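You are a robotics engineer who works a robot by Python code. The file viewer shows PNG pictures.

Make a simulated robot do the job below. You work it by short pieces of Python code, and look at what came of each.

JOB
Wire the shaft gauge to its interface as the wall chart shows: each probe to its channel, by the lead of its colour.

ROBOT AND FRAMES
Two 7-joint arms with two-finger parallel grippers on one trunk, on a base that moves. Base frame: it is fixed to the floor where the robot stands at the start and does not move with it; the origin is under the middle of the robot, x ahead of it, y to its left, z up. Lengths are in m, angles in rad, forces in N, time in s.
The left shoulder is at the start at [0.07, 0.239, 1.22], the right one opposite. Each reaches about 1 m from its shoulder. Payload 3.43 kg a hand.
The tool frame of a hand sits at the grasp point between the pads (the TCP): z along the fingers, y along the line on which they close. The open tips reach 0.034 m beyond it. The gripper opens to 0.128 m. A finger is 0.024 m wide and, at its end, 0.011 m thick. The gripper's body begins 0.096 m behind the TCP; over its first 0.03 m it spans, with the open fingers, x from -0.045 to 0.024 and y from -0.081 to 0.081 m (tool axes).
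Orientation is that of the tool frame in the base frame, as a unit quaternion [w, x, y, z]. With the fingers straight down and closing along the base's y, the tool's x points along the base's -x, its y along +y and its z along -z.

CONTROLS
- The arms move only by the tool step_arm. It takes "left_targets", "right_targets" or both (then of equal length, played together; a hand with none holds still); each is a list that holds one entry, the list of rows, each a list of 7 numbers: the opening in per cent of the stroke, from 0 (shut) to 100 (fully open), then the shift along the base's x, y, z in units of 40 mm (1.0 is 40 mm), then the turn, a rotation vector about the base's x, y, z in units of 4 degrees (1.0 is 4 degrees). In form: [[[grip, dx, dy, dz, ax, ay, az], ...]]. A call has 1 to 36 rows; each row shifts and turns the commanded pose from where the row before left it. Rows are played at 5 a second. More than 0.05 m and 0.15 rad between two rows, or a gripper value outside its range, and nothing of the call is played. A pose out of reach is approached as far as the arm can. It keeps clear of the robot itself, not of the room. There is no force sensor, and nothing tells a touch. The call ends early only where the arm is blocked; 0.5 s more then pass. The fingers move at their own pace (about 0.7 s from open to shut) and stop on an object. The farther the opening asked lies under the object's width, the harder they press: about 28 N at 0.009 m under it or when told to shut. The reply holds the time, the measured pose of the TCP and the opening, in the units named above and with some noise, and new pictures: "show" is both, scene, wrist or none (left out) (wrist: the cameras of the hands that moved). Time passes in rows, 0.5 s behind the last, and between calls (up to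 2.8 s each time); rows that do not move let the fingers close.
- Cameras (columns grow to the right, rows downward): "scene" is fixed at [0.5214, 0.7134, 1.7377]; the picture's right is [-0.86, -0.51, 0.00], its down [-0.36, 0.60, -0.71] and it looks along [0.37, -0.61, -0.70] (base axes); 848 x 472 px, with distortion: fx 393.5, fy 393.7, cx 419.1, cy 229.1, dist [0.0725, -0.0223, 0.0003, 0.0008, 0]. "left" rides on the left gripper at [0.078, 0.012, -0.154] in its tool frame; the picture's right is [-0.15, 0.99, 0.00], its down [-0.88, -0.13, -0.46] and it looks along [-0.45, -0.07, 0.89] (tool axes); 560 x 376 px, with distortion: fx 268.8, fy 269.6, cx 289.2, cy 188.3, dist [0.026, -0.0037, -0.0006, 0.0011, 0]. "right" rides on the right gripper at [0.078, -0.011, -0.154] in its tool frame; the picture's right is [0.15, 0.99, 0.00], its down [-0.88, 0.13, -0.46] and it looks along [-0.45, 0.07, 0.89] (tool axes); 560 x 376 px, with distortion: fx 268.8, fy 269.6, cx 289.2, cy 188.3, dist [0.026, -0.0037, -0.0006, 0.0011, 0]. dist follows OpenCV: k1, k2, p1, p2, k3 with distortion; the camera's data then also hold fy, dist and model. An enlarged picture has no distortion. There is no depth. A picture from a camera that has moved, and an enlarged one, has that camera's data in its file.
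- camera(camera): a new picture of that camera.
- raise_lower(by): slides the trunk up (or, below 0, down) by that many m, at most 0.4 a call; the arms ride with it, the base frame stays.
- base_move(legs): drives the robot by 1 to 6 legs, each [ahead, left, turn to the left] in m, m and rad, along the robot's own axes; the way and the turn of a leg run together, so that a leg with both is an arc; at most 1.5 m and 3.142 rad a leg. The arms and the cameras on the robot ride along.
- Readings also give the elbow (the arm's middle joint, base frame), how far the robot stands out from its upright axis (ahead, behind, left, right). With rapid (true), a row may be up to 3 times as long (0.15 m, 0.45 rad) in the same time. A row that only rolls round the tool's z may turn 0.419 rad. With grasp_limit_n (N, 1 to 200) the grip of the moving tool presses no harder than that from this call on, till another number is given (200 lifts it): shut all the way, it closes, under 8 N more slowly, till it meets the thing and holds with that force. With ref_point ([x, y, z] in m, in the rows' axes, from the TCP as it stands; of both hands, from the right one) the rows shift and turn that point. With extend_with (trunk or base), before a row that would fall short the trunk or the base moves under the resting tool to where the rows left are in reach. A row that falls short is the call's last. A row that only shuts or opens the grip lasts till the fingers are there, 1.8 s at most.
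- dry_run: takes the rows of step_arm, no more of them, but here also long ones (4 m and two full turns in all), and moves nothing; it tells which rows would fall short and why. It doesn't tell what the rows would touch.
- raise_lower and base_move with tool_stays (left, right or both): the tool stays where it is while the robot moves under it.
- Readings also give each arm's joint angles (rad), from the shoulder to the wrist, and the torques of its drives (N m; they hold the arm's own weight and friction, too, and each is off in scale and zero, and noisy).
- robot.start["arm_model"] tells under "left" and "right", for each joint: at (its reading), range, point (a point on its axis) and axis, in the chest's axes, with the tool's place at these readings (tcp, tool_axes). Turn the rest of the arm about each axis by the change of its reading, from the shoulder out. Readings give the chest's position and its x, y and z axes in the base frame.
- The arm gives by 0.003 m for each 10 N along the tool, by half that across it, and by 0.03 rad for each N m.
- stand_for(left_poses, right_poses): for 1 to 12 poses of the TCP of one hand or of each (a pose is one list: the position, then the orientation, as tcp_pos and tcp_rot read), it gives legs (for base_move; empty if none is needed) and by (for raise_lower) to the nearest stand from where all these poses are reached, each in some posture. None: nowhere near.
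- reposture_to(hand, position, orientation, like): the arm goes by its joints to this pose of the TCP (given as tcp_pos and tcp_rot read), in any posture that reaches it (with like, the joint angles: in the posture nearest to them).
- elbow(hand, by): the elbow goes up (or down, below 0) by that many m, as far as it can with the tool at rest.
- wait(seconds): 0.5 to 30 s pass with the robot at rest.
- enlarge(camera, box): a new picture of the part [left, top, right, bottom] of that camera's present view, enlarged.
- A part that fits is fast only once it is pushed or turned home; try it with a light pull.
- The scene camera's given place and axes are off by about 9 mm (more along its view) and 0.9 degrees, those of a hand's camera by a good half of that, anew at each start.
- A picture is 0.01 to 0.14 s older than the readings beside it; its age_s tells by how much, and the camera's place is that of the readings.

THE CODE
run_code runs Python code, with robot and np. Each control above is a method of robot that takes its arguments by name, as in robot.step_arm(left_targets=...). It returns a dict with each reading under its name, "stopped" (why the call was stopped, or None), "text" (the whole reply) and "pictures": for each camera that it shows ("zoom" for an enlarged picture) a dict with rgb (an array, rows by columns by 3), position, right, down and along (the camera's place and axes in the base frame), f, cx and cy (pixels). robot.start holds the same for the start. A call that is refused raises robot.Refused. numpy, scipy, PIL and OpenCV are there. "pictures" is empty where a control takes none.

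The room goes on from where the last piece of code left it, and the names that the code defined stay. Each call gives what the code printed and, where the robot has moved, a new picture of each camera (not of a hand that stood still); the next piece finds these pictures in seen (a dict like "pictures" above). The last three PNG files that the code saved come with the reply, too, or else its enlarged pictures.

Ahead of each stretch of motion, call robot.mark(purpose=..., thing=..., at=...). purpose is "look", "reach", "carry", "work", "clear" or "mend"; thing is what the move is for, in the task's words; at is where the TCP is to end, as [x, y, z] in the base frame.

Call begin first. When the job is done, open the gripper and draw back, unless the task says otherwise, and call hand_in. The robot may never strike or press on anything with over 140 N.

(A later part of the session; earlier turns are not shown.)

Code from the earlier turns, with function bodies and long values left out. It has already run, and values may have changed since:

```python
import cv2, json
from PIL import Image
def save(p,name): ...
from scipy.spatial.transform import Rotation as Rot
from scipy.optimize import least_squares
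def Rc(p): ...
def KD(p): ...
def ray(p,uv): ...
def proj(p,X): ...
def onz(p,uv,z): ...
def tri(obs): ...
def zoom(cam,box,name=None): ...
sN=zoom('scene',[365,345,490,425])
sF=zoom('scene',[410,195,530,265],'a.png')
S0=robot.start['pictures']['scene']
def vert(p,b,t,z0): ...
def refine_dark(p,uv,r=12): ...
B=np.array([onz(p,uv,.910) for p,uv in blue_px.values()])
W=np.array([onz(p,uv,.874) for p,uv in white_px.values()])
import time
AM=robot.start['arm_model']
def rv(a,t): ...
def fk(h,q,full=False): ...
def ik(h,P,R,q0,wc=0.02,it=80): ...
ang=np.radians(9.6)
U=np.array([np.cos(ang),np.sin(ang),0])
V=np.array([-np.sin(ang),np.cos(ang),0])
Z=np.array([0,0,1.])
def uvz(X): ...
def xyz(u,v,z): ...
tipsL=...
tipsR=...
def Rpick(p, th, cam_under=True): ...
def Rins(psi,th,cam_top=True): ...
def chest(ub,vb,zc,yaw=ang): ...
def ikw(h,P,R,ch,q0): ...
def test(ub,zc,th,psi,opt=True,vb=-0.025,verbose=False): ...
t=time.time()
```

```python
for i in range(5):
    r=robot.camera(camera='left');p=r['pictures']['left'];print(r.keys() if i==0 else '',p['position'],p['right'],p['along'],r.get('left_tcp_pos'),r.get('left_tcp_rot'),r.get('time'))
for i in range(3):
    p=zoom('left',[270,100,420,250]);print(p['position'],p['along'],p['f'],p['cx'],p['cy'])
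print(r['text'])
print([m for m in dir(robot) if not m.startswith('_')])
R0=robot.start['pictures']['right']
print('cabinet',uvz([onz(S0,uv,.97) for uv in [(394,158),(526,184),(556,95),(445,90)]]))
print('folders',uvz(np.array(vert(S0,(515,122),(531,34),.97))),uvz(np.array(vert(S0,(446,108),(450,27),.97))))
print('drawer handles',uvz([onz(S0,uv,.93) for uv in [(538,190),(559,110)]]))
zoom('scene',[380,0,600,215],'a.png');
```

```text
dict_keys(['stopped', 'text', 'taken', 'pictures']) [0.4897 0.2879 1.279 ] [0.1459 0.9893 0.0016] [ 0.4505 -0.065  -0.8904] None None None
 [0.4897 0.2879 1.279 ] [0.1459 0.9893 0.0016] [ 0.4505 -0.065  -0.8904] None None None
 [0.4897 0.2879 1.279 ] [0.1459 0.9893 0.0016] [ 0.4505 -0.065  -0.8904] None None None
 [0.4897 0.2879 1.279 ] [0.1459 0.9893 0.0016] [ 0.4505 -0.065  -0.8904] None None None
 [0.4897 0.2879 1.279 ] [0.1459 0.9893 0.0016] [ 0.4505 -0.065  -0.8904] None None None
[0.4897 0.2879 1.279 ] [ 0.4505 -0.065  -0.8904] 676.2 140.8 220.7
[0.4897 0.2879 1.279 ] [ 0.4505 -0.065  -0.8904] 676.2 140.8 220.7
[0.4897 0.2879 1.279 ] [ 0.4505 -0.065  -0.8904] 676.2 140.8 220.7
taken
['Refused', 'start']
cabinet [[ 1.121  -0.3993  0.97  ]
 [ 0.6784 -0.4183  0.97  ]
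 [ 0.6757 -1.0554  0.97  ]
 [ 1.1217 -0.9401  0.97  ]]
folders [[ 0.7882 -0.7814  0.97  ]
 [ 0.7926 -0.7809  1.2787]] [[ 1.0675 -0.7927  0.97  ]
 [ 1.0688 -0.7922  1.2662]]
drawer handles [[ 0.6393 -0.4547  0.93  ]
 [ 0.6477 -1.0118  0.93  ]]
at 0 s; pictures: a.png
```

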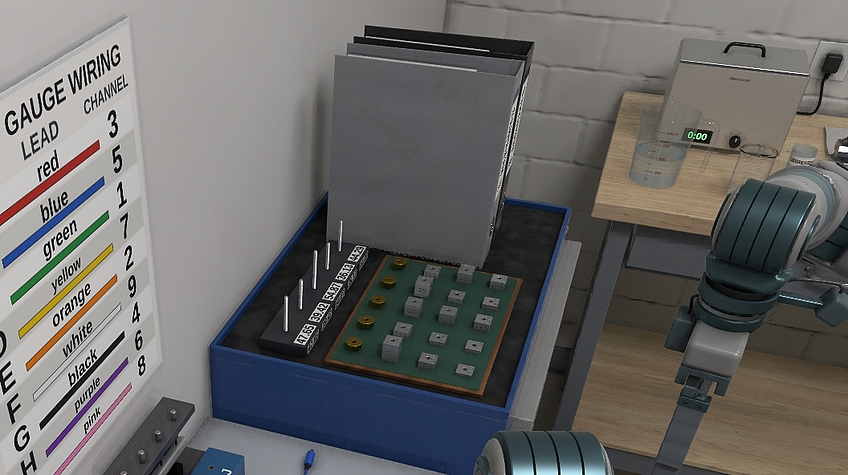

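```python
from scipy import ndimage as ndi
SIZE={'scene':(848,472),'left':(560,376),'right':(560,376)}
def zoom_at(cam,full,X,mag=6.0):
    uv=proj(full,X)[0];w,h=SIZE[cam];bw,bh=w/mag/2,h/mag/2
    cu=np.clip(uv[0],bw,w-bw);cv=np.clip(uv[1],bh,h-bh)
    return zoom(cam,[round(cu-bw),round(cv-bh),round(cu+bw),round(cv+bh)])
def norm_xy(p,uv): return np.array([(uv[0]-p['cx'])/p['f'],(uv[1]-p['cy'])/p['f']])
def samp(img,pts):
    pts=np.asarray(pts,np.float32)
    return cv2.remap(img,pts[...,0],pts[...,1],cv2.INTER_LINEAR,borderMode=cv2.BORDER_REPLICATE)
def find_hole(p,uv0,rpx,search):
    g=cv2.GaussianBlur(p['rgb'].astype(np.float32).max(2),(0,0),0.8)
    c=np.array(uv0,float)
    # coarse: dark blob
    resp=cv2.GaussianBlur(g,(0,0),rpx*1.4)-cv2.GaussianBlur(g,(0,0),rpx*0.55)
    yy,xx=np.mgrid[:g.shape[0],:g.shape[1]]
    resp[(xx-c[0])**2+(yy-c[1])**2>search**2]=-1e9
    j,i=np.unravel_index(resp.argmax(),g.shape);c=np.array([i,j],float)
    for it in range(3):
        a=np.linspace(0,2*np.pi,48,endpoint=False);rr=np.arange(0.35*rpx,1.5*rpx,0.2)
        d=np.stack([np.cos(a),np.sin(a)],1)
        pr=samp(g,c+d[:,None]*rr[None,:,None]);gr=ndi.gaussian_filter1d(pr,2,axis=1,order=1)
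        k=gr.argmax(1);pts=c+d*rr[k][:,None]
        good=np.ones(48,bool)
        for _ in range(3):
            (ex,ey),(w,h),t=cv2.fitEllipse(pts[good].astype(np.float32))
            T=np.radians(t);q=(pts-[ex,ey])@np.array([[np.cos(T),-np.sin(T)],[np.sin(T),np.cos(T)]])
            res=(np.hypot(q[:,0]/w*2,q[:,1]/h*2)-1)*rpx
            good=np.abs(res)<max(0.5,2*np.median(np.abs(res)))
        c=np.array([ex,ey])
    return c,(w,h),float(np.sqrt(np.mean(res**2)))
NAMES=list('ABCDEFGHJ')+list('123456789')
SOCK=dict(zip(NAMES,np.vstack([B,W])))
scene_holes={}
crops=[]
for n in NAMES:
    p=zoom_at('scene',S0,SOCK[n]);uv=proj(p,SOCK[n])[0];dep=(SOCK[n]-p['position'])@p['along']
    c,wh,res=find_hole(p,uv,0.0032*p['f']/dep,8)
    scene_holes[n]=norm_xy(p,c);print(n,c-uv,np.array(wh)*dep/p['f']*1000,round(res,2))
    crops.append(cv2.resize(cv2.getRectSubPix(p['rgb'],(35,35),tuple(c)),None,fx=4,fy=4,interpolation=cv2.INTER_CUBIC))
Image.fromarray(np.vstack([np.hstack(crops[i*6:i*6+6]) for i in range(3)])).save('a.png')
# keep fine pictures of every plug from the start pose
COL=['black','blue','yellow','green','red','pink','purple','white','orange']
PL0={}
for c in COL:
    PL0[c,'left']=onz(sN,tipsL[c],.835)-V*0.026; PL0[c,'right']=onz(sF,tipsR[c],.835)+V*0.026
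L0=robot.start['pictures']['left']
start_tiles={}
for k,X in PL0.items():
    start_tiles[k,'scene']=zoom_at('scene',S0,X)
    for cam,full in (('left',L0),('right',R0)):
        uv=proj(full,X)[0]
        if 10<uv[0]<550 and 10<uv[1]<300: start_tiles[k,cam]=zoom_at(cam,full,X)
print(len(start_tiles))
```

```text
A [-0.701  -0.0326] [5.0726 6.6297] 0.12
B [-0.6062 -0.0359] [4.9569 6.5678] 0.14
C [-0.4293 -0.2726] [4.837  6.5435] 0.11
D [-0.4806 -0.0039] [4.6354 6.4958] 0.14
E [-0.357  -0.7814] [4.6204 6.3261] 0.13
F [-0.4087 -0.4626] [4.4135 6.3582] 0.13
G [-0.1515 -0.5678] [4.3231 6.2347] 0.16
H [-0.0379 -0.5859] [4.1297 6.2596] 0.14
J [-0.1447 -0.5456] [4.1042 6.1008] 0.15
1 [-0.2687 -0.7947] [5.7486 6.8574] 0.11
2 [-0.1711  0.1169] [5.6454 6.804 ] 0.12
3 [-0.3799 -0.2896] [5.4972 6.7608] 0.11
4 [-0.2459 -0.2559] [5.4147 6.7319] 0.13
5 [-0.5532 -0.0157] [5.2106 6.8117] 0.11
6 [-0.4246 -0.3666] [5.1109 6.6847] 0.12
7 [-0.1195 -0.8734] [4.9932 6.6432] 0.13
8 [0.0724 0.0464] [4.873  6.7535] 0.11
9 [-0.4598 -0.3981] [4.793  6.5824] 0.11
49
at 0 s; pictures: a.png
```

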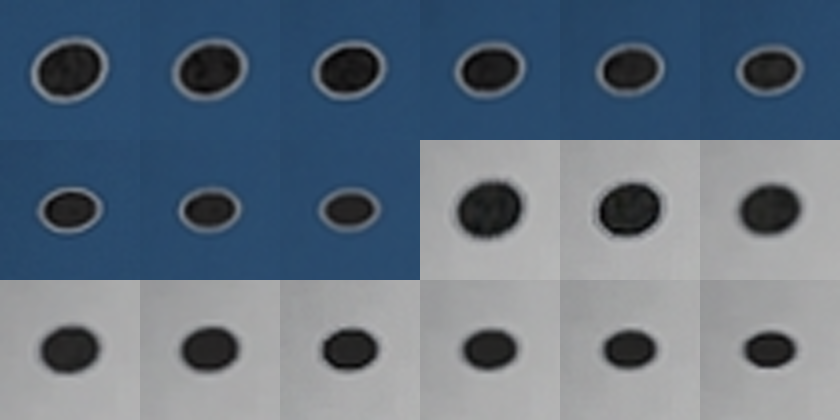

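```python
robot.mark(purpose='reach',thing='black lead',at=[float(x) for x in xyz(0.747,0.252,1.127)])
r=robot.base_move(legs=[[0.18,-0.01,float(ang)]])
print(r['text'])
ST=r
```

```text
time: 2.2
left_tcp_pos: [0.6983, 0.3729, 1.1239]
left_tcp_rot: [-0.002, -0.083, 0.997, 0.0]
left_finger_gap: 0.128
left_joint angles: [1.62, 0.834, -1.236, 1.864, -1.426, 1.915, -2.08]
left_joint torques: [23.87, -2.41, 8.73, 0.42, -0.06, 0.03, 0.15]
left_elbow: [0.4697, 0.5996, 1.2472]
right_tcp_pos: [0.7009, -0.0674, 1.1275]
right_tcp_rot: [-0.001, -0.083, 0.997, -0.001]
right_finger_gap: 0.128
right_joint angles: [1.656, 0.649, -1.246, 2.066, -1.325, 1.866, -1.677]
right_joint torques: [24.84, 0.64, 10.09, -0.61, 0.21, 0.27, -0.02]
right_elbow: [0.6842, -0.3909, 1.2608]
trunk travel left (down, up): [-0.7, 0.24]
robot x, y, heading: [0.1842, 0.0076, 0.162]
stands out: [0.623, 0.299, 0.618, 0.551]
chest position: [0.1898, 0.0067, 1.2191]
chest axes: [[0.9861, 0.1659, -0.0051], [-0.1659, 0.9861, -0.0004], [0.005, 0.0013, 1.0]]
at 2 s; pictures: scene, right, left
```

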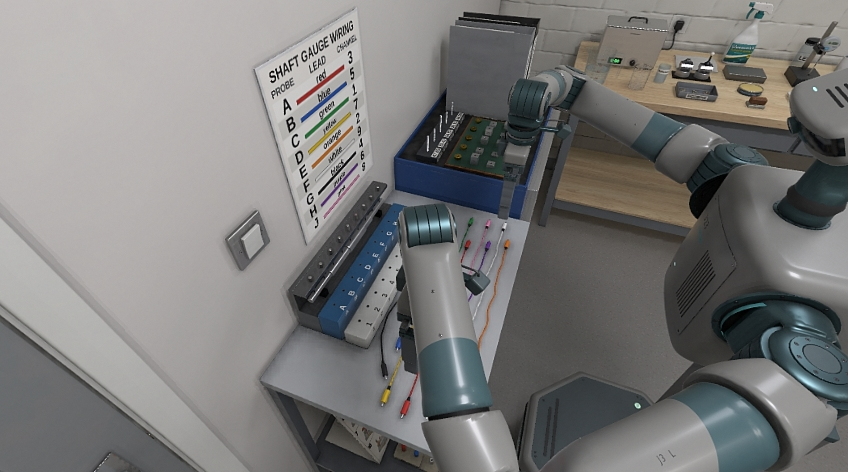

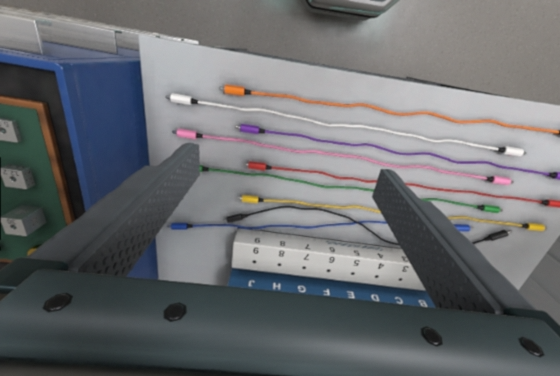

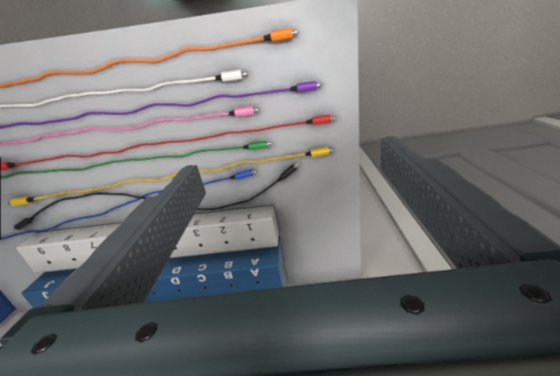

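```python
def q2R(q): return Rot.from_quat([q[1],q[2],q[3],q[0]]).as_matrix()
def R2q(R): x,y,z,w=Rot.from_matrix(R).as_quat();return [float(w),float(x),float(y),float(z)]
def tcp(r,h): return np.array(r[h+'_tcp_pos']),q2R(r[h+'_tcp_rot'])
rs=[];ps={'left':[],'right':[]}
for i in range(8):
    r=robot.wait(seconds=0.5);rs.append(r)
    for h in ps: ps[h].append(robot.camera(camera=h)['pictures'][h])
for h in ps:
    P=np.array([tcp(r,h)[0] for r in rs]);Rs=Rot.from_matrix([tcp(r,h)[1] for r in rs])
    print(h,P.mean(0),P.std(0,ddof=1),(Rs*Rs.mean().inv()).as_rotvec().std(0,ddof=1))
    C=np.array([p['position'] for p in ps[h]]);Rcs=Rot.from_matrix([Rc(p) for p in ps[h]])
    print(' cam',C.mean(0),C.std(0,ddof=1),(Rcs*Rcs.mean().inv()).as_rotvec().std(0,ddof=1))
    print(' mount',np.array([tcp(r,h)[1].T@(p['position']-tcp(r,h)[0]) for r,p in zip(rs,ps[h])]))
    print(' q sd',np.array([r[h+'_joint angles'] for r in rs]).std(0,ddof=1),' tq sd',np.array([r[h+'_joint torques'] for r in rs]).std(0,ddof=1))
print([r['time'] for r in rs])
```

```text
left [0.696  0.3739 1.1258] [0.0001 0.     0.    ] [0.0007 0.0001 0.    ]
 cam [0.6176 0.371  1.2793] [0.0001 0.0001 0.    ] [0.     0.     0.0001]
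 mount [[ 0.0781  0.0101 -0.1533]
 [ 0.078   0.0103 -0.1533]
 [ 0.0781  0.0104 -0.1533]
 [ 0.0781  0.0104 -0.1533]
 [ 0.0781  0.0104 -0.1533]
 [ 0.0781  0.0104 -0.1533]
 [ 0.0781  0.0104 -0.1533]
 [ 0.0781  0.0104 -0.1533]]
 q sd [0.     0.     0.     0.0007 0.0007 0.     0.    ]  tq sd [0.2533 0.2929 0.203  0.2129 0.0447 0.0277 0.0392]
right [ 0.7006 -0.0686  1.128 ] [0.0001 0.0001 0.    ] [0. 0. 0.]
 cam [ 0.6254 -0.092   1.2823] [0.0001 0.     0.    ] [0.     0.0001 0.    ]
 mount [[ 0.0781 -0.0112 -0.1542]
 [ 0.0781 -0.0111 -0.1543]
 [ 0.0781 -0.0111 -0.1542]
 [ 0.0781 -0.0112 -0.1543]
 [ 0.078  -0.0111 -0.1543]
 [ 0.078  -0.0111 -0.1543]
 [ 0.0781 -0.0112 -0.1543]
 [ 0.078  -0.0111 -0.1543]]
 q sd [0. 0. 0. 0. 0. 0. 0.]  tq sd [0.2214 0.1397 0.1676 0.1487 0.0189 0.0288 0.0276]
[2.7, 3.2, 3.7, 4.2, 4.7, 5.2, 5.8, 6.3]
at 6 s; pictures: scene
```

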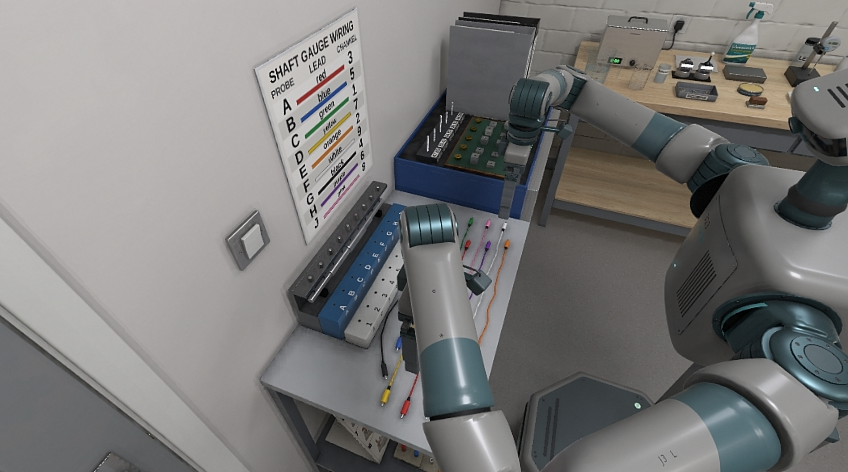

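```python
ST=rs[-1]
def Rplug_flat(yaw):  # columns: a (pin direction), s (side), k (up)
    a=np.array([np.cos(yaw),np.sin(yaw),0]);return np.array([a,np.cross(Z,a),Z]).T
DIM=dict(W=0.014,L=0.031,pin=0.012,pr=0.00225,boot=0.010,br0=0.0048,br1=0.0028)
def octa(Wd):
    t=np.radians(22.5+45*np.arange(8));r=Wd/2/np.cos(np.radians(22.5));return np.stack([r*np.cos(t),r*np.sin(t)],1)
def body_pts(D=None):
    D=D or DIM;o=octa(D['W'])
    return np.array([[s*D['L']/2,y,z] for s in (-1,1) for y,z in o])
def ring(a,r,n=20):
    t=np.linspace(0,2*np.pi,n,endpoint=False);return np.stack([np.full(n,a),r*np.cos(t),r*np.sin(t)],1)
def boot_pts(): return np.vstack([ring(-DIM['L']/2,DIM['br0']),ring(-DIM['L']/2-DIM['boot'],DIM['br1'])])
def pin_pts():
    e=DIM['L']/2+DIM['pin'];r=DIM['pr']
    return np.vstack([ring(DIM['L']/2,r)]+[ring(e-r+r*np.sin(t),r*np.cos(t)) for t in (0,.5,1,1.5)])
def pj(p,X):
    c=(np.atleast_2d(X)-p['position'])@Rc(p);return np.stack([p['f']*c[:,0]/c[:,2]+p['cx'],p['f']*c[:,1]/c[:,2]+p['cy']],1)
def hull(uv): return cv2.convexHull(uv.astype(np.float32))[:,0]
def draw_plug(img,p,c,R,col=(0,255,255)):
    for pts in (body_pts(),boot_pts(),pin_pts()):
        cv2.polylines(img,[(hull(pj(p,c+pts@R.T))*16).astype(np.int32)],True,col,1,cv2.LINE_AA,4)
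HUE={'red':0,'orange':24,'yellow':49,'green':133,'blue':222,'purple':272,'pink':327}
def feat(rgb,col):
    f=rgb.astype(np.float32)/255
    if col=='white': return f.mean(2)
    if col=='black': return -np.log(f.mean(2)+0.1)/2
    hsv=cv2.cvtColor(f,cv2.COLOR_RGB2HSV);dh=np.radians(hsv[...,0]-HUE[col])
    return (f.max(2)-f.min(2))*np.clip(np.cos(dh),0,1)**2
def with_pose(p,pos,R):
    q=dict(p);q['position']=pos;q['right'],q['down'],q['along']=R.T;return q
def plug_edges(p,col,c,R,win,F=None,mask=None,step=4,thr=0.008):
    F=feat(p['rgb'],col) if F is None else F
    F=cv2.GaussianBlur(F,(0,0),0.8)
    bp=body_pts();uv=pj(p,c+bp@R.T);idx=cv2.convexHull(uv.astype(np.float32),returnPoints=False)[:,0]
    hb=hull(pj(p,c+boot_pts()@R.T));hp=hull(pj(p,c+pin_pts()@R.T));ctr=uv.mean(0);out=[]
    unit=bp/np.array([DIM['L'],DIM['W'],DIM['W']]);rr=np.arange(-win-2,win+2.01,0.25);H,Wd=F.shape
    ax=R.T@(p['position']-c);ax/=np.linalg.norm(ax)
    for i,j in zip(idx,np.roll(idx,-1)):
        d=uv[j]-uv[i];Ln=np.linalg.norm(d)
        if Ln<3: continue
        n=np.array([d[1],-d[0]])/Ln
        if n@(uv[i]-ctr)<0:n=-n
        m=max(1,int(Ln/step))
        for t in (np.arange(m)+.5)/m:
            um=unit[i]*(1-t)+unit[j]*t;X=c+R@(bp[i]*(1-t)+bp[j]*t);x=pj(p,X)[0]
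            if not(win+3<x[0]<Wd-win-3 and win+3<x[1]<H-win-3): continue
            if ax[0]<0.15 and cv2.pointPolygonTest(hb,(float(x[0]),float(x[1])),True)>-2 and (col=='black' or ax[0]<-0.1): continue
            if (ax[0]>0.1 or col in('white','black')) and cv2.pointPolygonTest(hp,(float(x[0]),float(x[1])),True)>-2: continue
            if mask is not None and mask[int(x[1]),int(x[0])]: continue
            tt=np.array([-n[1],n[0]])
            pr=samp(F,x+n*rr[None,:,None]+tt*np.array([-1,0,1.])[:,None,None]).mean(0)
            g=-ndi.gaussian_filter1d(pr,2,order=1)*4;g=g[8:-8];k=g.argmax()
            if k in(0,len(g)-1) or g[k]<thr: continue
            out.append((um,n,x+n*rr[8:-8][k],g[k]))
    return out
def coarse_shift(p,col,c,R,rad,F=None,mask=None):
    F=feat(p['rgb'],col) if F is None else F
    h=hull(pj(p,c+body_pts()@R.T));m=np.zeros(F.shape,np.uint8);cv2.fillConvexPoly(m,(h*16).astype(np.int32),1,shift=4)
    k=np.ones((3,3),np.uint8);inn=m.astype(bool);out=cv2.dilate(m,k,iterations=4).astype(bool)&~inn
    if col=='black':
        mb=np.zeros_like(m);cv2.fillConvexPoly(mb,(hull(pj(p,c+boot_pts()@R.T))*16).astype(np.int32),1,shift=4);inn=inn|mb.astype(bool);out=cv2.dilate(inn.astype(np.uint8),k,iterations=4).astype(bool)&~inn
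    if inn.sum()<30: return None,0
    T=(inn/inn.sum()-out/out.sum()).astype(np.float32)
    Fp=cv2.copyMakeBorder(F.astype(np.float32),rad,rad,rad,rad,cv2.BORDER_REPLICATE)
    s=cv2.matchTemplate(Fp,T,cv2.TM_CCORR);j,i=np.unravel_index(s.argmax(),s.shape)
    return np.array([i-rad,j-rad],float),float(s.max())
def shifted(p,d):
    q=dict(p);q['cx']=p['cx']+d[0];q['cy']=p['cy']+d[1];return q
def sheet(ims,name,n=5,size=(200,134)):
    ims=[cv2.resize(i,size,interpolation=cv2.INTER_AREA) for i in ims]
    while len(ims)%n: ims.append(np.zeros_like(ims[0]))
    Image.fromarray(np.vstack([np.hstack(ims[i:i+n]) for i in range(0,len(ims),n)])).save(name)
YAW={}
for c in COL: YAW[c,'left']=ang+np.pi/2;YAW[c,'right']=ang-np.pi/2
# black plugs lie askew
a=onz(sN,(170,206),.835)-onz(sN,(152,95),.835);YAW['black','left']=np.arctan2(a[1],a[0]);PL0['black','left']=onz(sN,(162,150),.835)
a=onz(sF,(203,203),.835)-onz(sF,(208,270),.835);YAW['black','right']=np.arctan2(a[1],a[0]);PL0['black','right']=onz(sF,(205,233),.835)
full1={h:ps[h][-1] for h in ps};tiles1={}
for k,X in PL0.items():
    for cam in ('left','right'):
        uv=proj(full1[cam],X)[0]
        if 8<uv[0]<552 and 8<uv[1]<280: tiles1[k,cam]=zoom_at(cam,full1[cam],X)
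    tiles1[k,'scene']=zoom_at('scene',S0,X)
def show_tiles(T,name,cams):
    ims=[]
    for (k,cam),p in T.items():
        if cam not in cams: continue
        R=Rplug_flat(YAW[k]);d,s=coarse_shift(p,k[0],PL0[k],R,50)
        im=p['rgb'].copy()
        if d is None: continue
        q=shifted(p,d);draw_plug(im,q,PL0[k],R);c=pj(q,PL0[k])[0]
        im=cv2.getRectSubPix(im,(240,160),tuple(c));cv2.putText(im,f'{k[0]} {k[1][0]} {cam[0]} {s:.2f}',(2,14),0,.5,(255,255,0),1);ims.append(im)
    sheet(ims,name,6,(240,160))
show_tiles(start_tiles,'a.png',('left','right'));show_tiles(tiles1,'b.png',('left','right'));show_tiles(start_tiles,'c.png',('scene',))
```

```text
at 6 s; pictures: a.png, b.png, c.png
```

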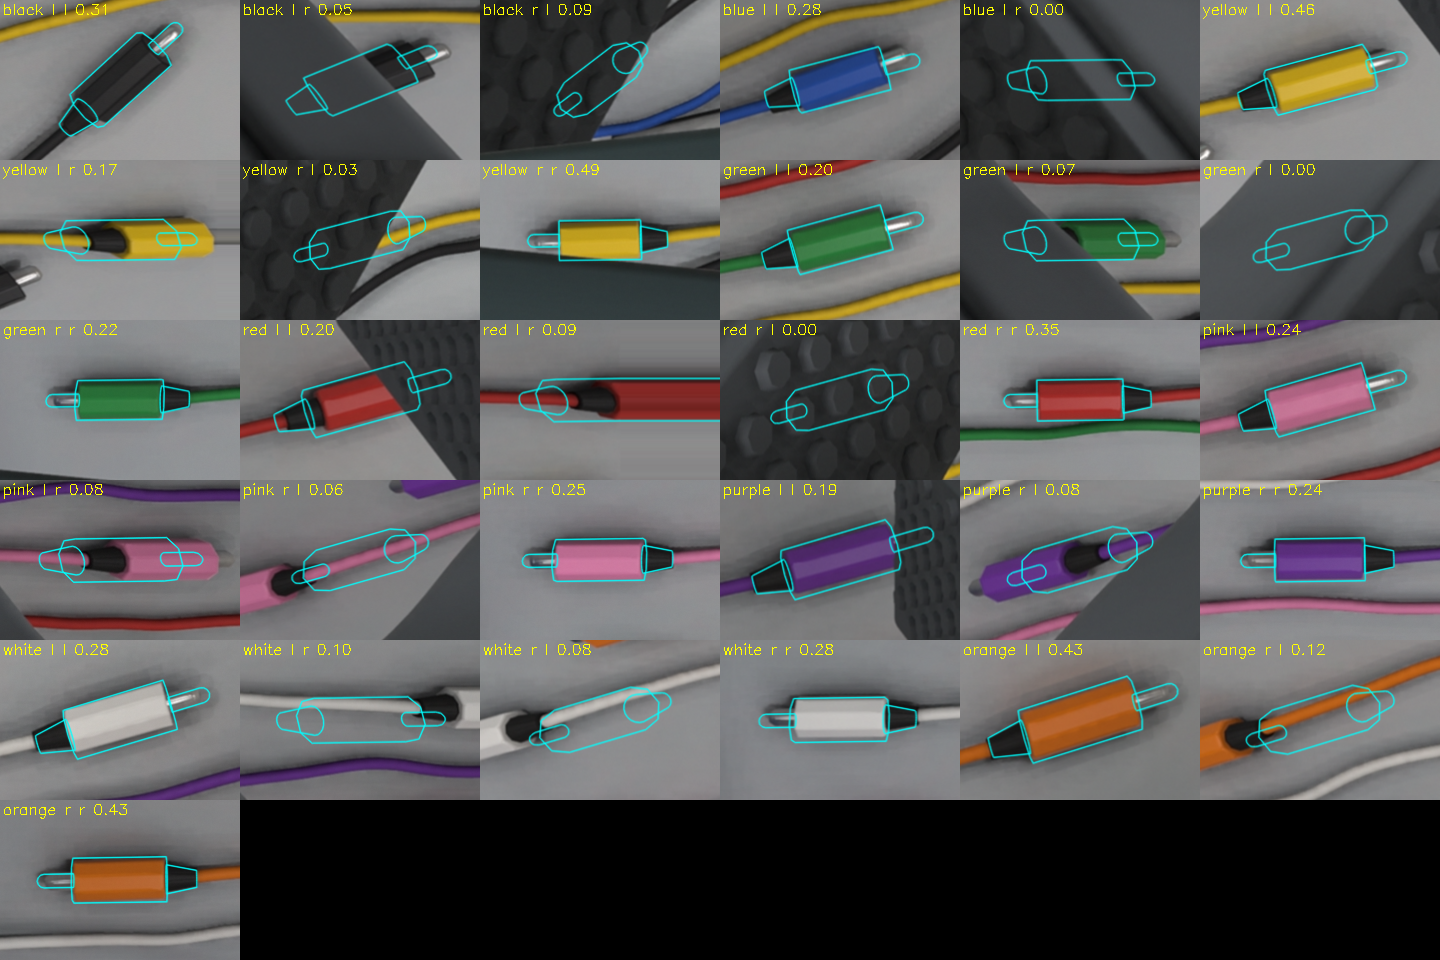

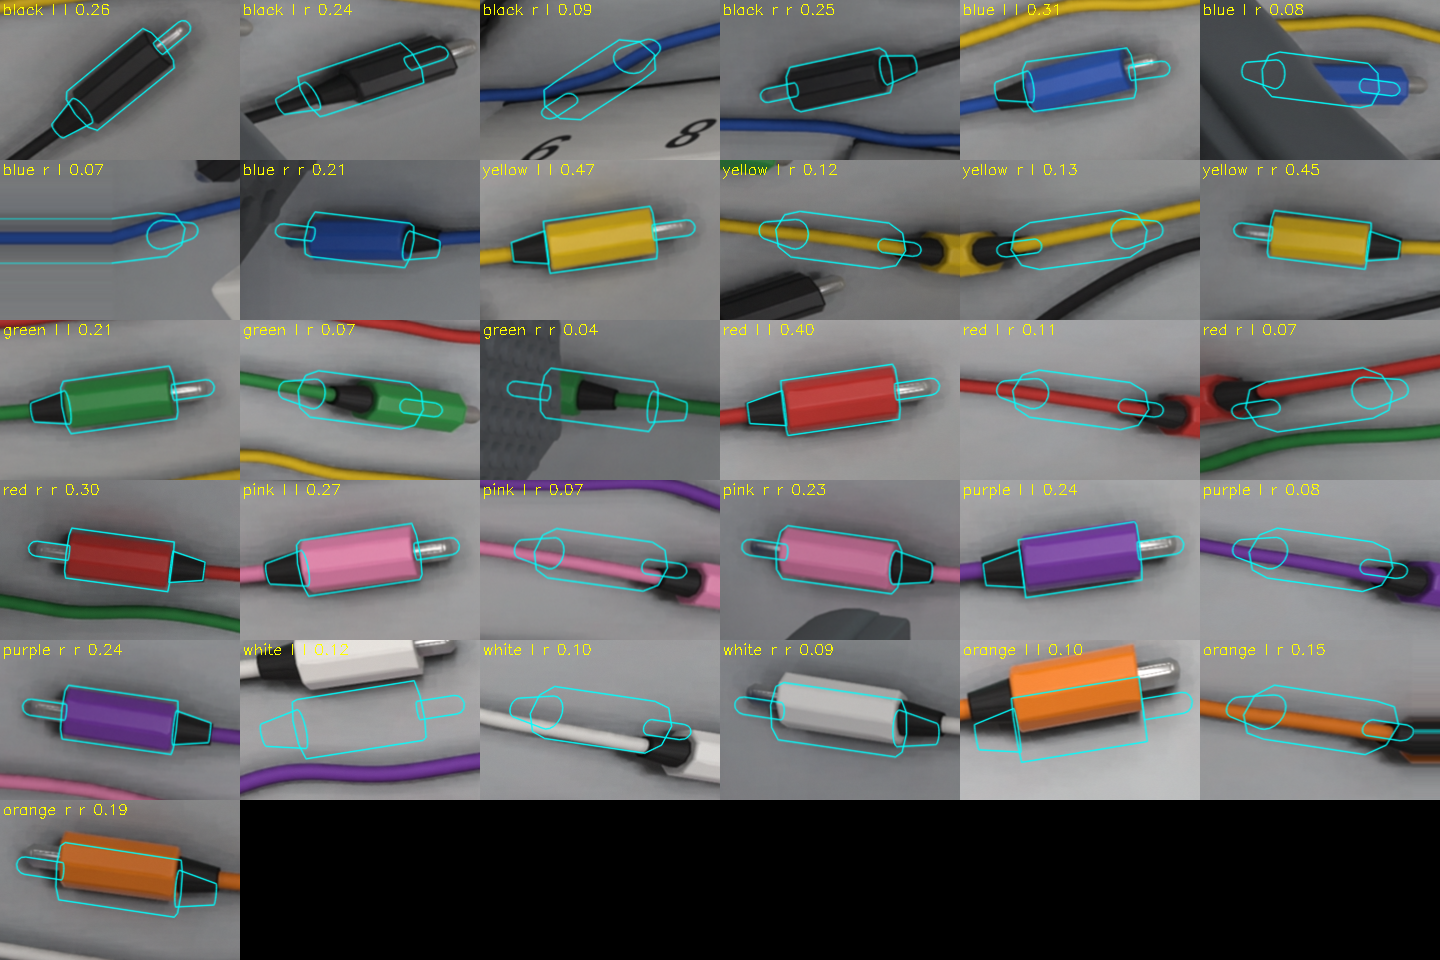

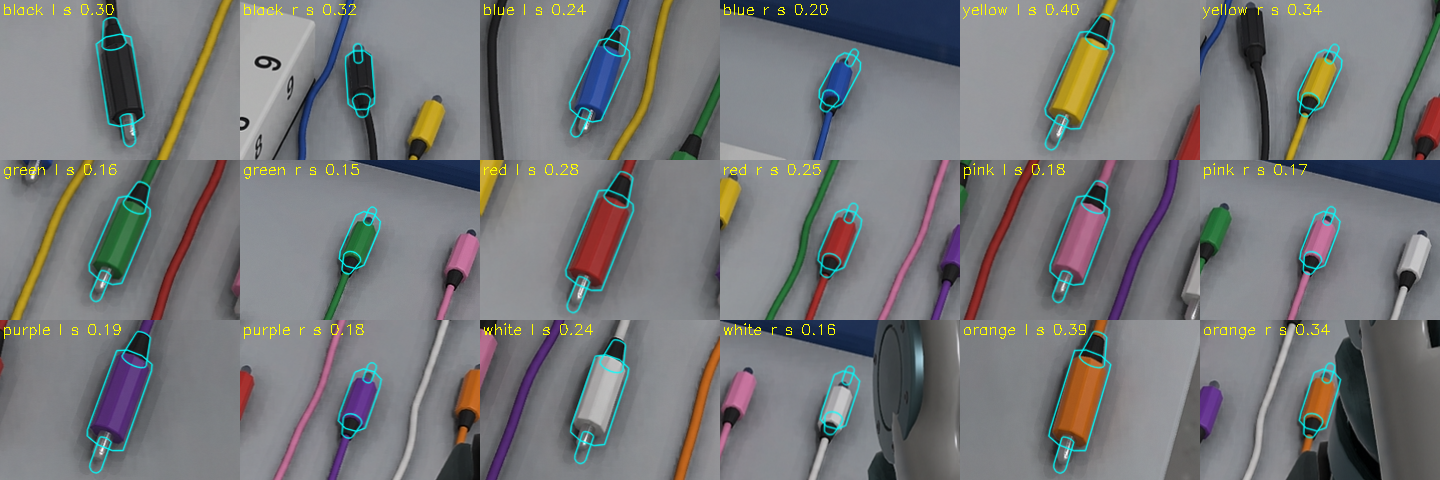

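```python
def orth(R):
    u,s,vt=np.linalg.svd(R);return u@vt
NOM={'left':(np.array([0.078,0.0115,-0.154]),orth(np.array([[-0.147,0.989,0],[-0.881,-0.131,-0.455],[-0.45,-0.067,0.89]]).T)),
     'right':(np.array([0.078,-0.0115,-0.154]),orth(np.array([[0.147,0.989,0],[-0.881,0.131,-0.455],[-0.45,0.067,0.89]]).T))}
VIEWS={'scene':dict(cam='scene',P=np.array(S0['position']),R=orth(Rc(S0)))}
def add_view(name,h,r,p,cmd=None):
    P,R=tcp(r,h);t,Rm=NOM[h];R2=orth(Rc(p))@Rm.T;P2=p['position']-R2@t
    Rs=[R,R2];Ps=[P,P2]
    VIEWS[name]=dict(cam=h,P=np.mean(Ps,0),R=Rot.from_matrix(Rs).mean().as_matrix(),raw=(P,R,P2,R2),full=p)
    return (P2-P)*1000,Rot.from_matrix(R2@R.T).as_rotvec()*1000
for h in ('left','right'):
    print(add_view(h+'0',h,robot.start,robot.start['pictures'][h]));print(add_view(h+'1',h,ST,full1[h]))
PAR={'m_scene':np.zeros(6),'m_left':np.zeros(6),'m_right':np.zeros(6),'dim':np.array([0.014,0.031]),'zt':np.array([0.828]),
     'blue':np.r_[B[4],ang],'white':np.r_[W[4],ang],'pitch':np.array([0.046])}
for k in PL0: PAR[k]=np.r_[PL0[k][:2],YAW[k]]
def cam_pose(v,par=None):
    par=par or PAR;w=VIEWS[v];m=par['m_'+w['cam']]
    if w['cam']=='scene': P,R=w['P'],w['R']
    else:
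        n=par.get(('v',v),np.zeros(6));Pt=w['P']+n[:3];Rt=Rot.from_rotvec(n[3:]).as_matrix()@w['R']
        t,Rm=NOM[w['cam']];P=Pt+Rt@t;R=Rt@Rm
    return P+R@m[:3],R@Rot.from_rotvec(m[3:]).as_matrix()
def sock(n,par=None):
    par=par or PAR;i=NAMES.index(n);s=par['blue' if i<9 else 'white'];i=i%9-4
    return s[:3]-i*par['pitch'][0]*np.array([-np.sin(s[3]),np.cos(s[3]),0])
def plug_pose(k,par=None):
    par=par or PAR;return np.r_[par[k][:2],par['zt'][0]+par['dim'][0]/2],Rplug_flat(par[k][2])
def cal(p,v): return with_pose(p,*cam_pose(v))
HOBS=[('scene',n,scene_holes[n],0.3/2400) for n in NAMES]
EOBS={}
def add_edges(v,k,p,rad,win=5,minscore=0.1):
    c,R=plug_pose(k);q=cal(p,v);F=feat(p['rgb'],k[0])
    d,s=coarse_shift(q,k[0],c,R,rad,F)
    if d is None or s<minscore or np.abs(d).max()>=rad: return False
    e=plug_edges(shifted(q,d),k[0],c,R,win,F)
    if len(e)<10: return False
    EOBS[v,k]=(np.array([x[0] for x in e]),np.array([x[1] for x in e]),np.array([norm_xy(p,x[2]) for x in e]),p['f']);return True
SV=np.r_[[0.0008]*3,[0.0012]*3]
def ba(verbose=True):
    global PAR
    for v in VIEWS:
        if v!='scene': PAR.setdefault(('v',v),np.zeros(6))
    PAR.setdefault('bias',np.zeros(1))
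    keys=list(PAR);sz=np.cumsum([0]+[len(PAR[k]) for k in keys]);x0=np.concatenate([PAR[k] for k in keys])
    def un(x): return {k:x[sz[i]:sz[i+1]] for i,k in enumerate(keys)}
    def soft(r): return np.sign(r)*np.sqrt(2*(np.sqrt(1+r*r)-1)+1e-18)
    def f(x,raw=False):
        par=un(x);cp={v:cam_pose(v,par) for v in VIEWS};out=[];info={}
        sk={n:sock(n,par) for n in NAMES}
        for v,n,xy,sg in HOBS:
            c=(sk[n]-cp[v][0])@cp[v][1];e=(c[:2]/c[2]-xy);out.append(soft(e/sg));info.setdefault((v,'holes'),[]).extend(e*c[2]*1000)
        S=np.array([par['dim'][1],par['dim'][0],par['dim'][0]])
        for (v,k),(um,n,xy,ff) in EOBS.items():
            c0,R=plug_pose(k,par);c=(c0+(um*S)@R.T-cp[v][0])@cp[v][1]
            e=((c[:,:2]/c[:,2:]-xy)*n).sum(1)+par['bias'][0]/ff;out.append(soft(e*ff/0.7)*np.sqrt(min(1,12/len(e))));info[v,k]=e*c[:,2]*1000
        out.append(par['m_scene']/np.r_[.007,.007,.014,[.011]*3])
        for h in('left','right'): out.append(par['m_'+h]/np.r_[.004,.004,.007,[.007]*3])
        for v in VIEWS:
            if v!='scene': out.append(par['v',v]/SV)
        for k in PL0: out.append((par[k]-np.r_[PL0[k][:2],YAW[k]])/np.array([.1,.1,1]))
        out.append(par['bias']/1.0)
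        return info if raw else np.concatenate(out)
    s=least_squares(f,x0,x_scale='jac',method='lm',max_nfev=4000)
    PAR=un(s.x.copy());DIM['W'],DIM['L']=PAR['dim'];sd=un(np.sqrt(np.diag(np.linalg.inv(s.jac.T@s.jac))))
    if verbose:
        for k in keys:
            if k not in PL0: print(k,PAR[k]*1000,'+-',(sd[k]*1000).round(1))
        inf=f(s.x,True);print({(k[0],k[1] if k[1]=='holes' else k[1][0]+k[1][1][0]):round(float(np.sqrt(np.mean(np.square(e)))),2) for k,e in inf.items()})
good0={'left':['black','blue','yellow','green','pink','white','orange'],'right':['yellow','green','red','pink','purple','white','orange']}
good1={'left':['black','blue','yellow','green','red','pink','purple'],'right':['black','blue','yellow','red','pink','purple']}
for h in good0:
    for c in good0[h]: add_edges(h+'0',(c,h),start_tiles[(c,h),h],55)
    for c in good1[h]: add_edges(h+'1',(c,h),tiles1[(c,h),h],55)
for k in PL0: add_edges('scene',k,start_tiles[k,'scene'],30)
t=time.time();ba();print(time.time()-t)
```

```text
(array([ 0.8722, -0.1616, -1.6883]), array([ 1.6154, -2.3822, -0.8497]))
(array([ 0.3406, -1.1563, -0.5426]), array([-1.4844, -1.6116,  1.7199]))
(array([ 2.4873, -0.7319, -0.1729]), array([-1.9854, -2.6368,  0.9493]))
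(array([-0.2098,  0.8698,  0.288 ]), array([1.9672, 0.318 , 2.4515]))
m_scene [ 12.8617   2.6907 -12.2533  13.7303   4.9063  16.5682] +- [3.7 3.6 4.6 2.  3.4 2.8]
m_left [ 2.5503  1.2075  3.866  -7.4069 -0.035  -2.4695] +- [2.6 2.6 4.3 2.9 3.1 3.2]
m_right [-2.0035  1.7089  0.8426  0.9741  5.212   4.0289] +- [3.4 3.  4.4 2.5 3.2 3.1]
dim [10.9907 27.3663] +- [0.1 0.2]
zt [858.5751] +- [4.7]
blue [ 914.5603  250.8814 1088.917   156.8267] +- [2079.6 2360.7 3327.5    3.6]
white [ 862.4618  242.6313 1059.9195  156.7019] +- [1815.1 2402.6 3474.7    3.6]
pitch [37.4929] +- [190.3]
('v', 'left0') [ 0.0343  0.5007 -0.2476  0.7378  0.3118 -0.601 ] +- [0.7 0.7 0.7 1.1 1.1 1. ]
('v', 'left1') [ 0.1129 -0.3969  0.2243 -0.7404 -0.6297  0.6476] +- [0.7 0.7 0.7 1.1 1.1 1. ]
('v', 'right0') [ 0.0326 -0.23   -0.3901  0.2487  0.037  -0.6816] +- [0.7 0.7 0.7 1.1 1.1 1. ]
('v', 'right1') [ 0.0166  0.1658  0.4106 -0.0492  0.0411  0.6596] +- [0.7 0.7 0.7 1.1 1.1 1. ]
bias [778.5151] +- [168.2]
{('scene', 'holes'): 0.04, ('left0', 'blackl'): 1.11, ('left0', 'bluel'): 0.23, ('left0', 'yellowl'): 0.18, ('left0', 'greenl'): 0.17, ('left0', 'pinkl'): 0.11, ('left0', 'whitel'): 0.06, ('left0', 'orangel'): 0.11, ('left1', 'blackl'): 0.38, ('left1', 'bluel'): 0.18, ('left1', 'yellowl'): 0.14, ('left1', 'greenl'): 0.18, ('left1', 'redl'): 0.27, ('left1', 'pinkl'): 0.33, ('right0', 'yellowr'): 0.58, ('right0', 'greenr'): 0.25, ('right0', 'redr'): 0.16, ('right0', 'pinkr'): 0.34, ('right0', 'purpler'): 0.22, ('right0', 'whiter'): 0.23, ('right0', 'oranger'): 0.16, ('right1', 'blackr'): 0.69, ('right1', 'bluer'): 0.34, ('right1', 'yellowr'): 0.22, ('right1', 'redr'): 0.08, ('right1', 'pinkr'): 0.14, ('right1', 'purpler'): 0.09, ('scene', 'blackl'): 1.84, ('scene', 'blackr'): 1.45, ('scene', 'bluel'): 0.25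, ('scene', 'bluer'): 0.49, ('scene', 'yellowl'): 0.24, ('scene', 'yellowr'): 0.35, ('scene', 'greenl'): 0.22, ('scene', 'greenr'): 0.48, ('scene', 'redl'): 0.3, ('scene', 'redr'): 0.42, ('scene', 'pinkl'): 0.26, ('scene', 'pinkr'): 0.29, ('scene', 'purplel'): 0.31, ('scene', 'purpler'): 0.32, ('scene', 'whitel'): 0.77, ('scene', 'whiter'): 1.18, ('scene', 'orangel'): 0.56, ('scene', 'oranger'): 0.43}
16.92337656021118
at 6 s; pictures: none, as the robot has not moved
```

```python
def scene_on(n,z):
    P,R=cam_pose('scene');d=R@np.r_[scene_holes[n],1];return P+d*(z-P[2])/d[2]
PAR['blue'][:3]=scene_on('E',PAR['zt'][0]+0.079);PAR['white'][:3]=scene_on('5',PAR['zt'][0]+0.044)
PAR['pitch'][0]=np.linalg.norm(scene_on('1',PAR['white'][2])-scene_on('9',PAR['white'][2]))/8
print(PAR['pitch'])
def meas_holes(v,names,search=25,name=None,add=True,rs=0.0031):
    cam=VIEWS[v]['cam'];full=cal(VIEWS[v]['full'],v);crops=[];res={}
    for n in names:
        X=sock(n);uv=proj(full,X)[0];w,h=SIZE[cam]
        if not(6<uv[0]<w-6 and 6<uv[1]<h-6) or (X-full['position'])@full['along']<0.03: continue
        p=cal(zoom_at(cam,full,X),v);uv=pj(p,X)[0];dep=(X-p['position'])@p['along']
        rp=rs*p['f']/dep
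        try: c,wh,rr=find_hole(p,uv,rp,search)
        except Exception as e: continue
        if not(0<c[0]<w and 0<c[1]<h): continue
        res[n]=(norm_xy(p,c),c-uv,np.array(wh)*dep/p['f']*1000,rr/rp,p['f'])
        s=int(rp*5);im=cv2.resize(cv2.getRectSubPix(p['rgb'],(s,s),tuple(c)),(120,120),interpolation=cv2.INTER_CUBIC)
        cv2.putText(im,n,(2,14),0,.5,(255,255,0),1);cv2.drawMarker(im,(60,60),(0,255,0),0,8);crops.append(im)
    if name and crops: sheet(crops,name,9,(120,120))
    return res
h1={h:meas_holes(h+'1',NAMES,30,nm) for h,nm in(('left','a.png'),('right','b.png'))}
for h in h1:
    for n,x in h1[h].items(): print(h,n,x[1].round(1),x[2].round(2),round(x[3],3))
```

```text
[0.0461]
left A [ 3.3 -0.6] [4.43 6.31] 0.012
left B [ 3.3 -0.4] [4.36 6.42] 0.012
left C [ 2.8 -0.1] [4.27 6.42] 0.014
left D [ 2.4 -0.1] [4.15 6.53] 0.011
left E [2.1 0.1] [4.09 6.59] 0.014
left F [ 3.7 30.5] [5.9  8.16] 0.217
left G [28.4  3.9] [6.42 8.16] 0.178
left H [ 13.9 -21.5] [4.33 7.8 ] 0.179
left J [25.1 15.3] [ 4.99 11.24] 0.293
left 1 [ 1.9 -0.3] [5.19 6.6 ] 0.016
left 2 [ 1.8 -0.1] [5.1  6.57] 0.014
left 3 [ 1.9 -0.3] [5.04 6.64] 0.016
left 4 [4.4 0.7] [4.5 4.8] 0.122
left 5 [-2.5 -8.6] [4.18 7.03] 0.25
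left 6 [15.   2.3] [5.97 9.66] 0.294
left 7 [-24.8 -11.3] [5.13 7.4 ] 0.302
left 8 [-0.8  0. ] [4.54 7.19] 0.016
left 9 [-1.7  0.5] [4.46 7.38] 0.013
right A [ -4.1 -32.2] [6.78 7.65] 0.242
right B [ 11.8 -18.6] [4.91 7.67] 0.304
right C [ 9.  18.4] [6.47 7.91] 0.212
right D [-7.4 21.4] [6.41 8.07] 0.358
right E [-19.4  23.8] [7.02 7.67] 0.278
right F [ 7.5 14.5] [6.02 7.81] 0.313
right G [ 18.1 -10.8] [5.33 8.67] 0.362
right H [ 28.9 -10.2] [6.62 8.06] 0.234
right J [-24.4  16.1] [6.49 7.92] 0.288
right 1 [14.7 20.5] [6.28 8.8 ] 0.25
right 2 [-3.6 -8.2] [7.11 7.77] 0.335
right 3 [7.9 4.5] [4.7  6.73] 0.015
right 4 [7.2 4.5] [4.78 6.63] 0.013
right 5 [6.7 3.9] [4.8  6.57] 0.014
right 6 [6.3 3.7] [4.89 6.49] 0.014
right 7 [5.9 3.5] [4.97 6.46] 0.016
right 8 [5.8 2.9] [4.98 6.48] 0.012
right 9 [5.6 2.8] [4.96 6.54] 0.015
at 6 s; pictures: a.png, b.png
```

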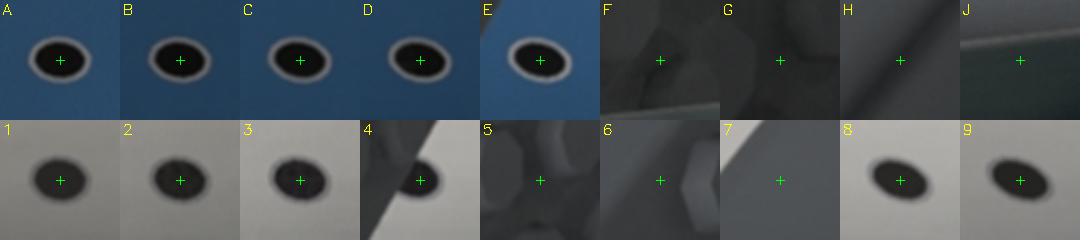

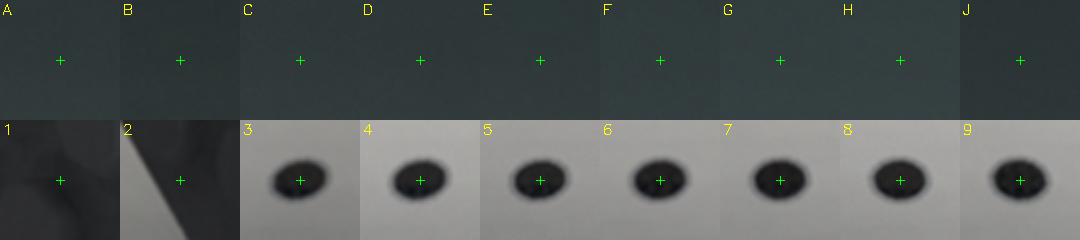

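```python
def add_holes(v,res,thr=0.04):
    for n,x in res.items():
        if x[3]<thr and 5.8<x[2][1]<8.6: HOBS.append((v,n,x[0],0.4/x[4]))
for h in h1: add_holes(h+'1',h1[h])
ba(False)
EOBS.clear()
occl={('left0',('red','left')),('left0',('purple','left'))}
for T,sfx in((start_tiles,'0'),(tiles1,'1')):
    for (k,cam),p in T.items():
        if cam=='scene':
            if sfx=='0' and k[0] not in('black','white'): add_edges('scene',k,p,12,3)
        elif (cam+sfx,k) not in occl and k[0]!='black': add_edges(cam+sfx,k,p,14,4,0.13)
add_edges('left1',('black','left'),tiles1[('black','left'),'left'],20,5);add_edges('right1',('black','right'),tiles1[('black','right'),'right'],20,5)
ba()
def show_cal(T,sfx,name):
    ims=[]
    for (k,cam),p in T.items():
        v='scene' if cam=='scene' else cam+sfx
        if cam=='scene' and k[0]!='black': continue
        q=cal(p,v);c,R=plug_pose(k);im=p['rgb'].copy();draw_plug(im,q,c,R)
        im=cv2.getRectSubPix(im,(240,160),tuple(pj(q,c)[0]));cv2.putText(im,f'{k[0]} {k[1][0]} {cam[0]}',(2,14),0,.5,(255,255,0),1);ims.append(im)
    sheet(ims,name,6,(240,160))
show_cal(tiles1,'1','a.png')
```

```text
m_scene [  6.4964  -0.4754 -10.3913   9.7037  11.5405   9.7243] +- [2.9 3.2 4.2 0.7 2.5 2.4]
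m_left [ 0.7033  0.7321  3.2523 -4.7018  2.5953 -3.1896] +- [2.4 2.5 4.2 1.5 1.8 3. ]
m_right [-0.4376  1.3078  1.9906  3.4602  3.162   3.1177] +- [3.3 2.9 4.3 1.3 1.8 3. ]
dim [10.826 27.312] +- [0.1 0.2]
zt [859.2647] +- [4.7]
blue [1006.1027  145.0069  937.5094  156.7227] +- [3.9 3.2 4.5 3.3]
white [941.7692 134.9726 902.7849 156.4534] +- [3.7 3.1 4.6 3.3]
pitch [45.9456] +- [0.2]
('v', 'left0') [-0.2388  0.1157  0.0908  0.6869 -0.4333 -0.1556] +- [0.7 0.6 0.6 0.9 1.1 0.9]
('v', 'left1') [ 0.2978 -0.0477 -0.1164 -0.7307  0.188   0.2686] +- [0.7 0.7 0.6 0.9 1.1 0.9]
('v', 'right0') [ 0.2655 -0.0543  0.0099  0.1111 -0.303  -0.7513] +- [0.7 0.7 0.6 0.9 1.  0.9]
('v', 'right1') [-0.2134  0.0114 -0.0102 -0.0732  0.4336  0.7149] +- [0.7 0.6 0.6 0.9 1.  0.9]
bias [679.846] +- [153.8]
{('scene', 'holes'): 0.06, ('left1', 'holes'): 0.03, ('right1', 'holes'): 0.05, ('scene', 'bluel'): 0.19, ('left0', 'bluel'): 0.19, ('scene', 'bluer'): 0.28, ('scene', 'yellowl'): 0.09, ('left0', 'yellowl'): 0.09, ('right0', 'yellowl'): 0.36, ('scene', 'yellowr'): 0.18, ('right0', 'yellowr'): 0.71, ('scene', 'greenl'): 0.11, ('left0', 'greenl'): 0.08, ('right0', 'greenl'): 0.43, ('scene', 'greenr'): 0.16, ('right0', 'greenr'): 0.11, ('scene', 'redl'): 0.39, ('scene', 'redr'): 0.32, ('right0', 'redr'): 0.28, ('scene', 'pinkl'): 0.47, ('left0', 'pinkl'): 0.11, ('right0', 'pinkl'): 0.61, ('scene', 'pinkr'): 0.15, ('left0', 'pinkr'): 0.19, ('right0', 'pinkr'): 0.33, ('scene', 'purplel'): 0.51, ('scene', 'purpler'): 0.21, ('left0', 'purpler'): 0.18, ('right0', 'purpler'): 0.09, ('left0', 'whitel'): 0.1, ('right0', 'whitel'): 0.22, ('left0', 'whiter'): 0.2, ('right0', 'whiter'): 0.16, ('scene', 'orangel'): 0.2, ('left0', 'orangel'): 0.08, ('scene', 'oranger'): 0.45, ('left0', 'oranger'): 0.2, ('right0',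 'oranger'): 0.09, ('left1', 'bluel'): 0.17, ('right1', 'bluel'): 0.26, ('right1', 'bluer'): 0.1, ('left1', 'yellowl'): 0.09, ('right1', 'yellowl'): 0.18, ('left1', 'yellowr'): 0.21, ('right1', 'yellowr'): 0.1, ('left1', 'greenl'): 0.19, ('right1', 'greenl'): 0.2, ('left1', 'redl'): 0.36, ('right1', 'redr'): 0.08, ('left1', 'pinkl'): 0.54, ('right1', 'pinkl'): 0.18, ('right1', 'pinkr'): 0.08, ('left1', 'purplel'): 0.08, ('right1', 'purpler'): 0.09, ('left1', 'whitel'): 0.27, ('right1', 'whitel'): 0.39, ('right1', 'whiter'): 0.43, ('left1', 'orangel'): 0.17, ('right1', 'oranger'): 0.13, ('left1', 'blackl'): 0.1, ('right1', 'blackr'): 0.59}
at 6 s; pictures: a.png
```

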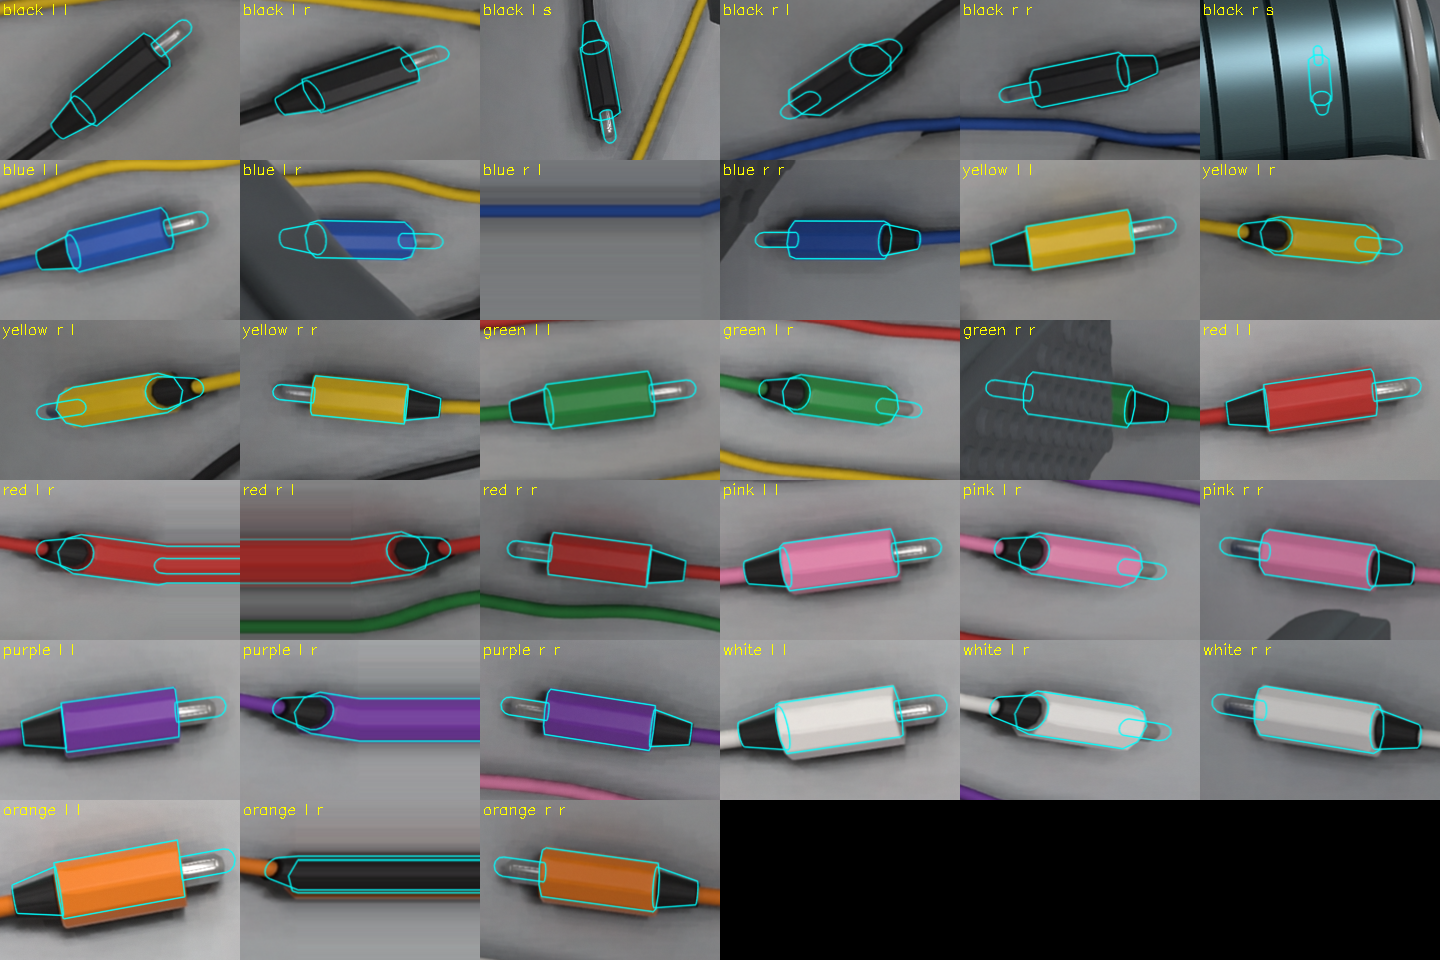

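```python
def cam_in_tool(h,par=None):
    par=par or PAR;m=par['m_'+h];t,Rm=NOM[h];return t+Rm@m[:3],Rm@Rot.from_rotvec(m[3:]).as_matrix()
def toolcam(p,h): return with_pose(p,*cam_in_tool(h))
FT={}
ims=[]
for h in('left','right'):
    for s in(-1,1):
        full=toolcam(full1[h],h);p=zoom_at(h,full,[0,s*0.066,0.028]);FT[h,s]=p;q=toolcam(p,h);im=p['rgb'].copy()
        im=(255*(im/255.)**0.6).astype(np.uint8)
        for x in(-.012,.012):
            for y in(.064,.075):
                u=pj(q,[x,s*y,.034])[0];cv2.drawMarker(im,tuple(int(round(a)) for a in u),(255,0,0),0,8)
        ims.append(im)
Image.fromarray(np.vstack([np.hstack(ims[:2]),np.hstack(ims[2:])])).save('a.png')
S1=robot.camera(camera='scene')['pictures']['scene']
zoom('scene',[480,150,545,230],'b.png');zoom('right',[0,130,240,310],'c.png')
```

```text
at 6 s; pictures: a.png, b.png, c.png
```

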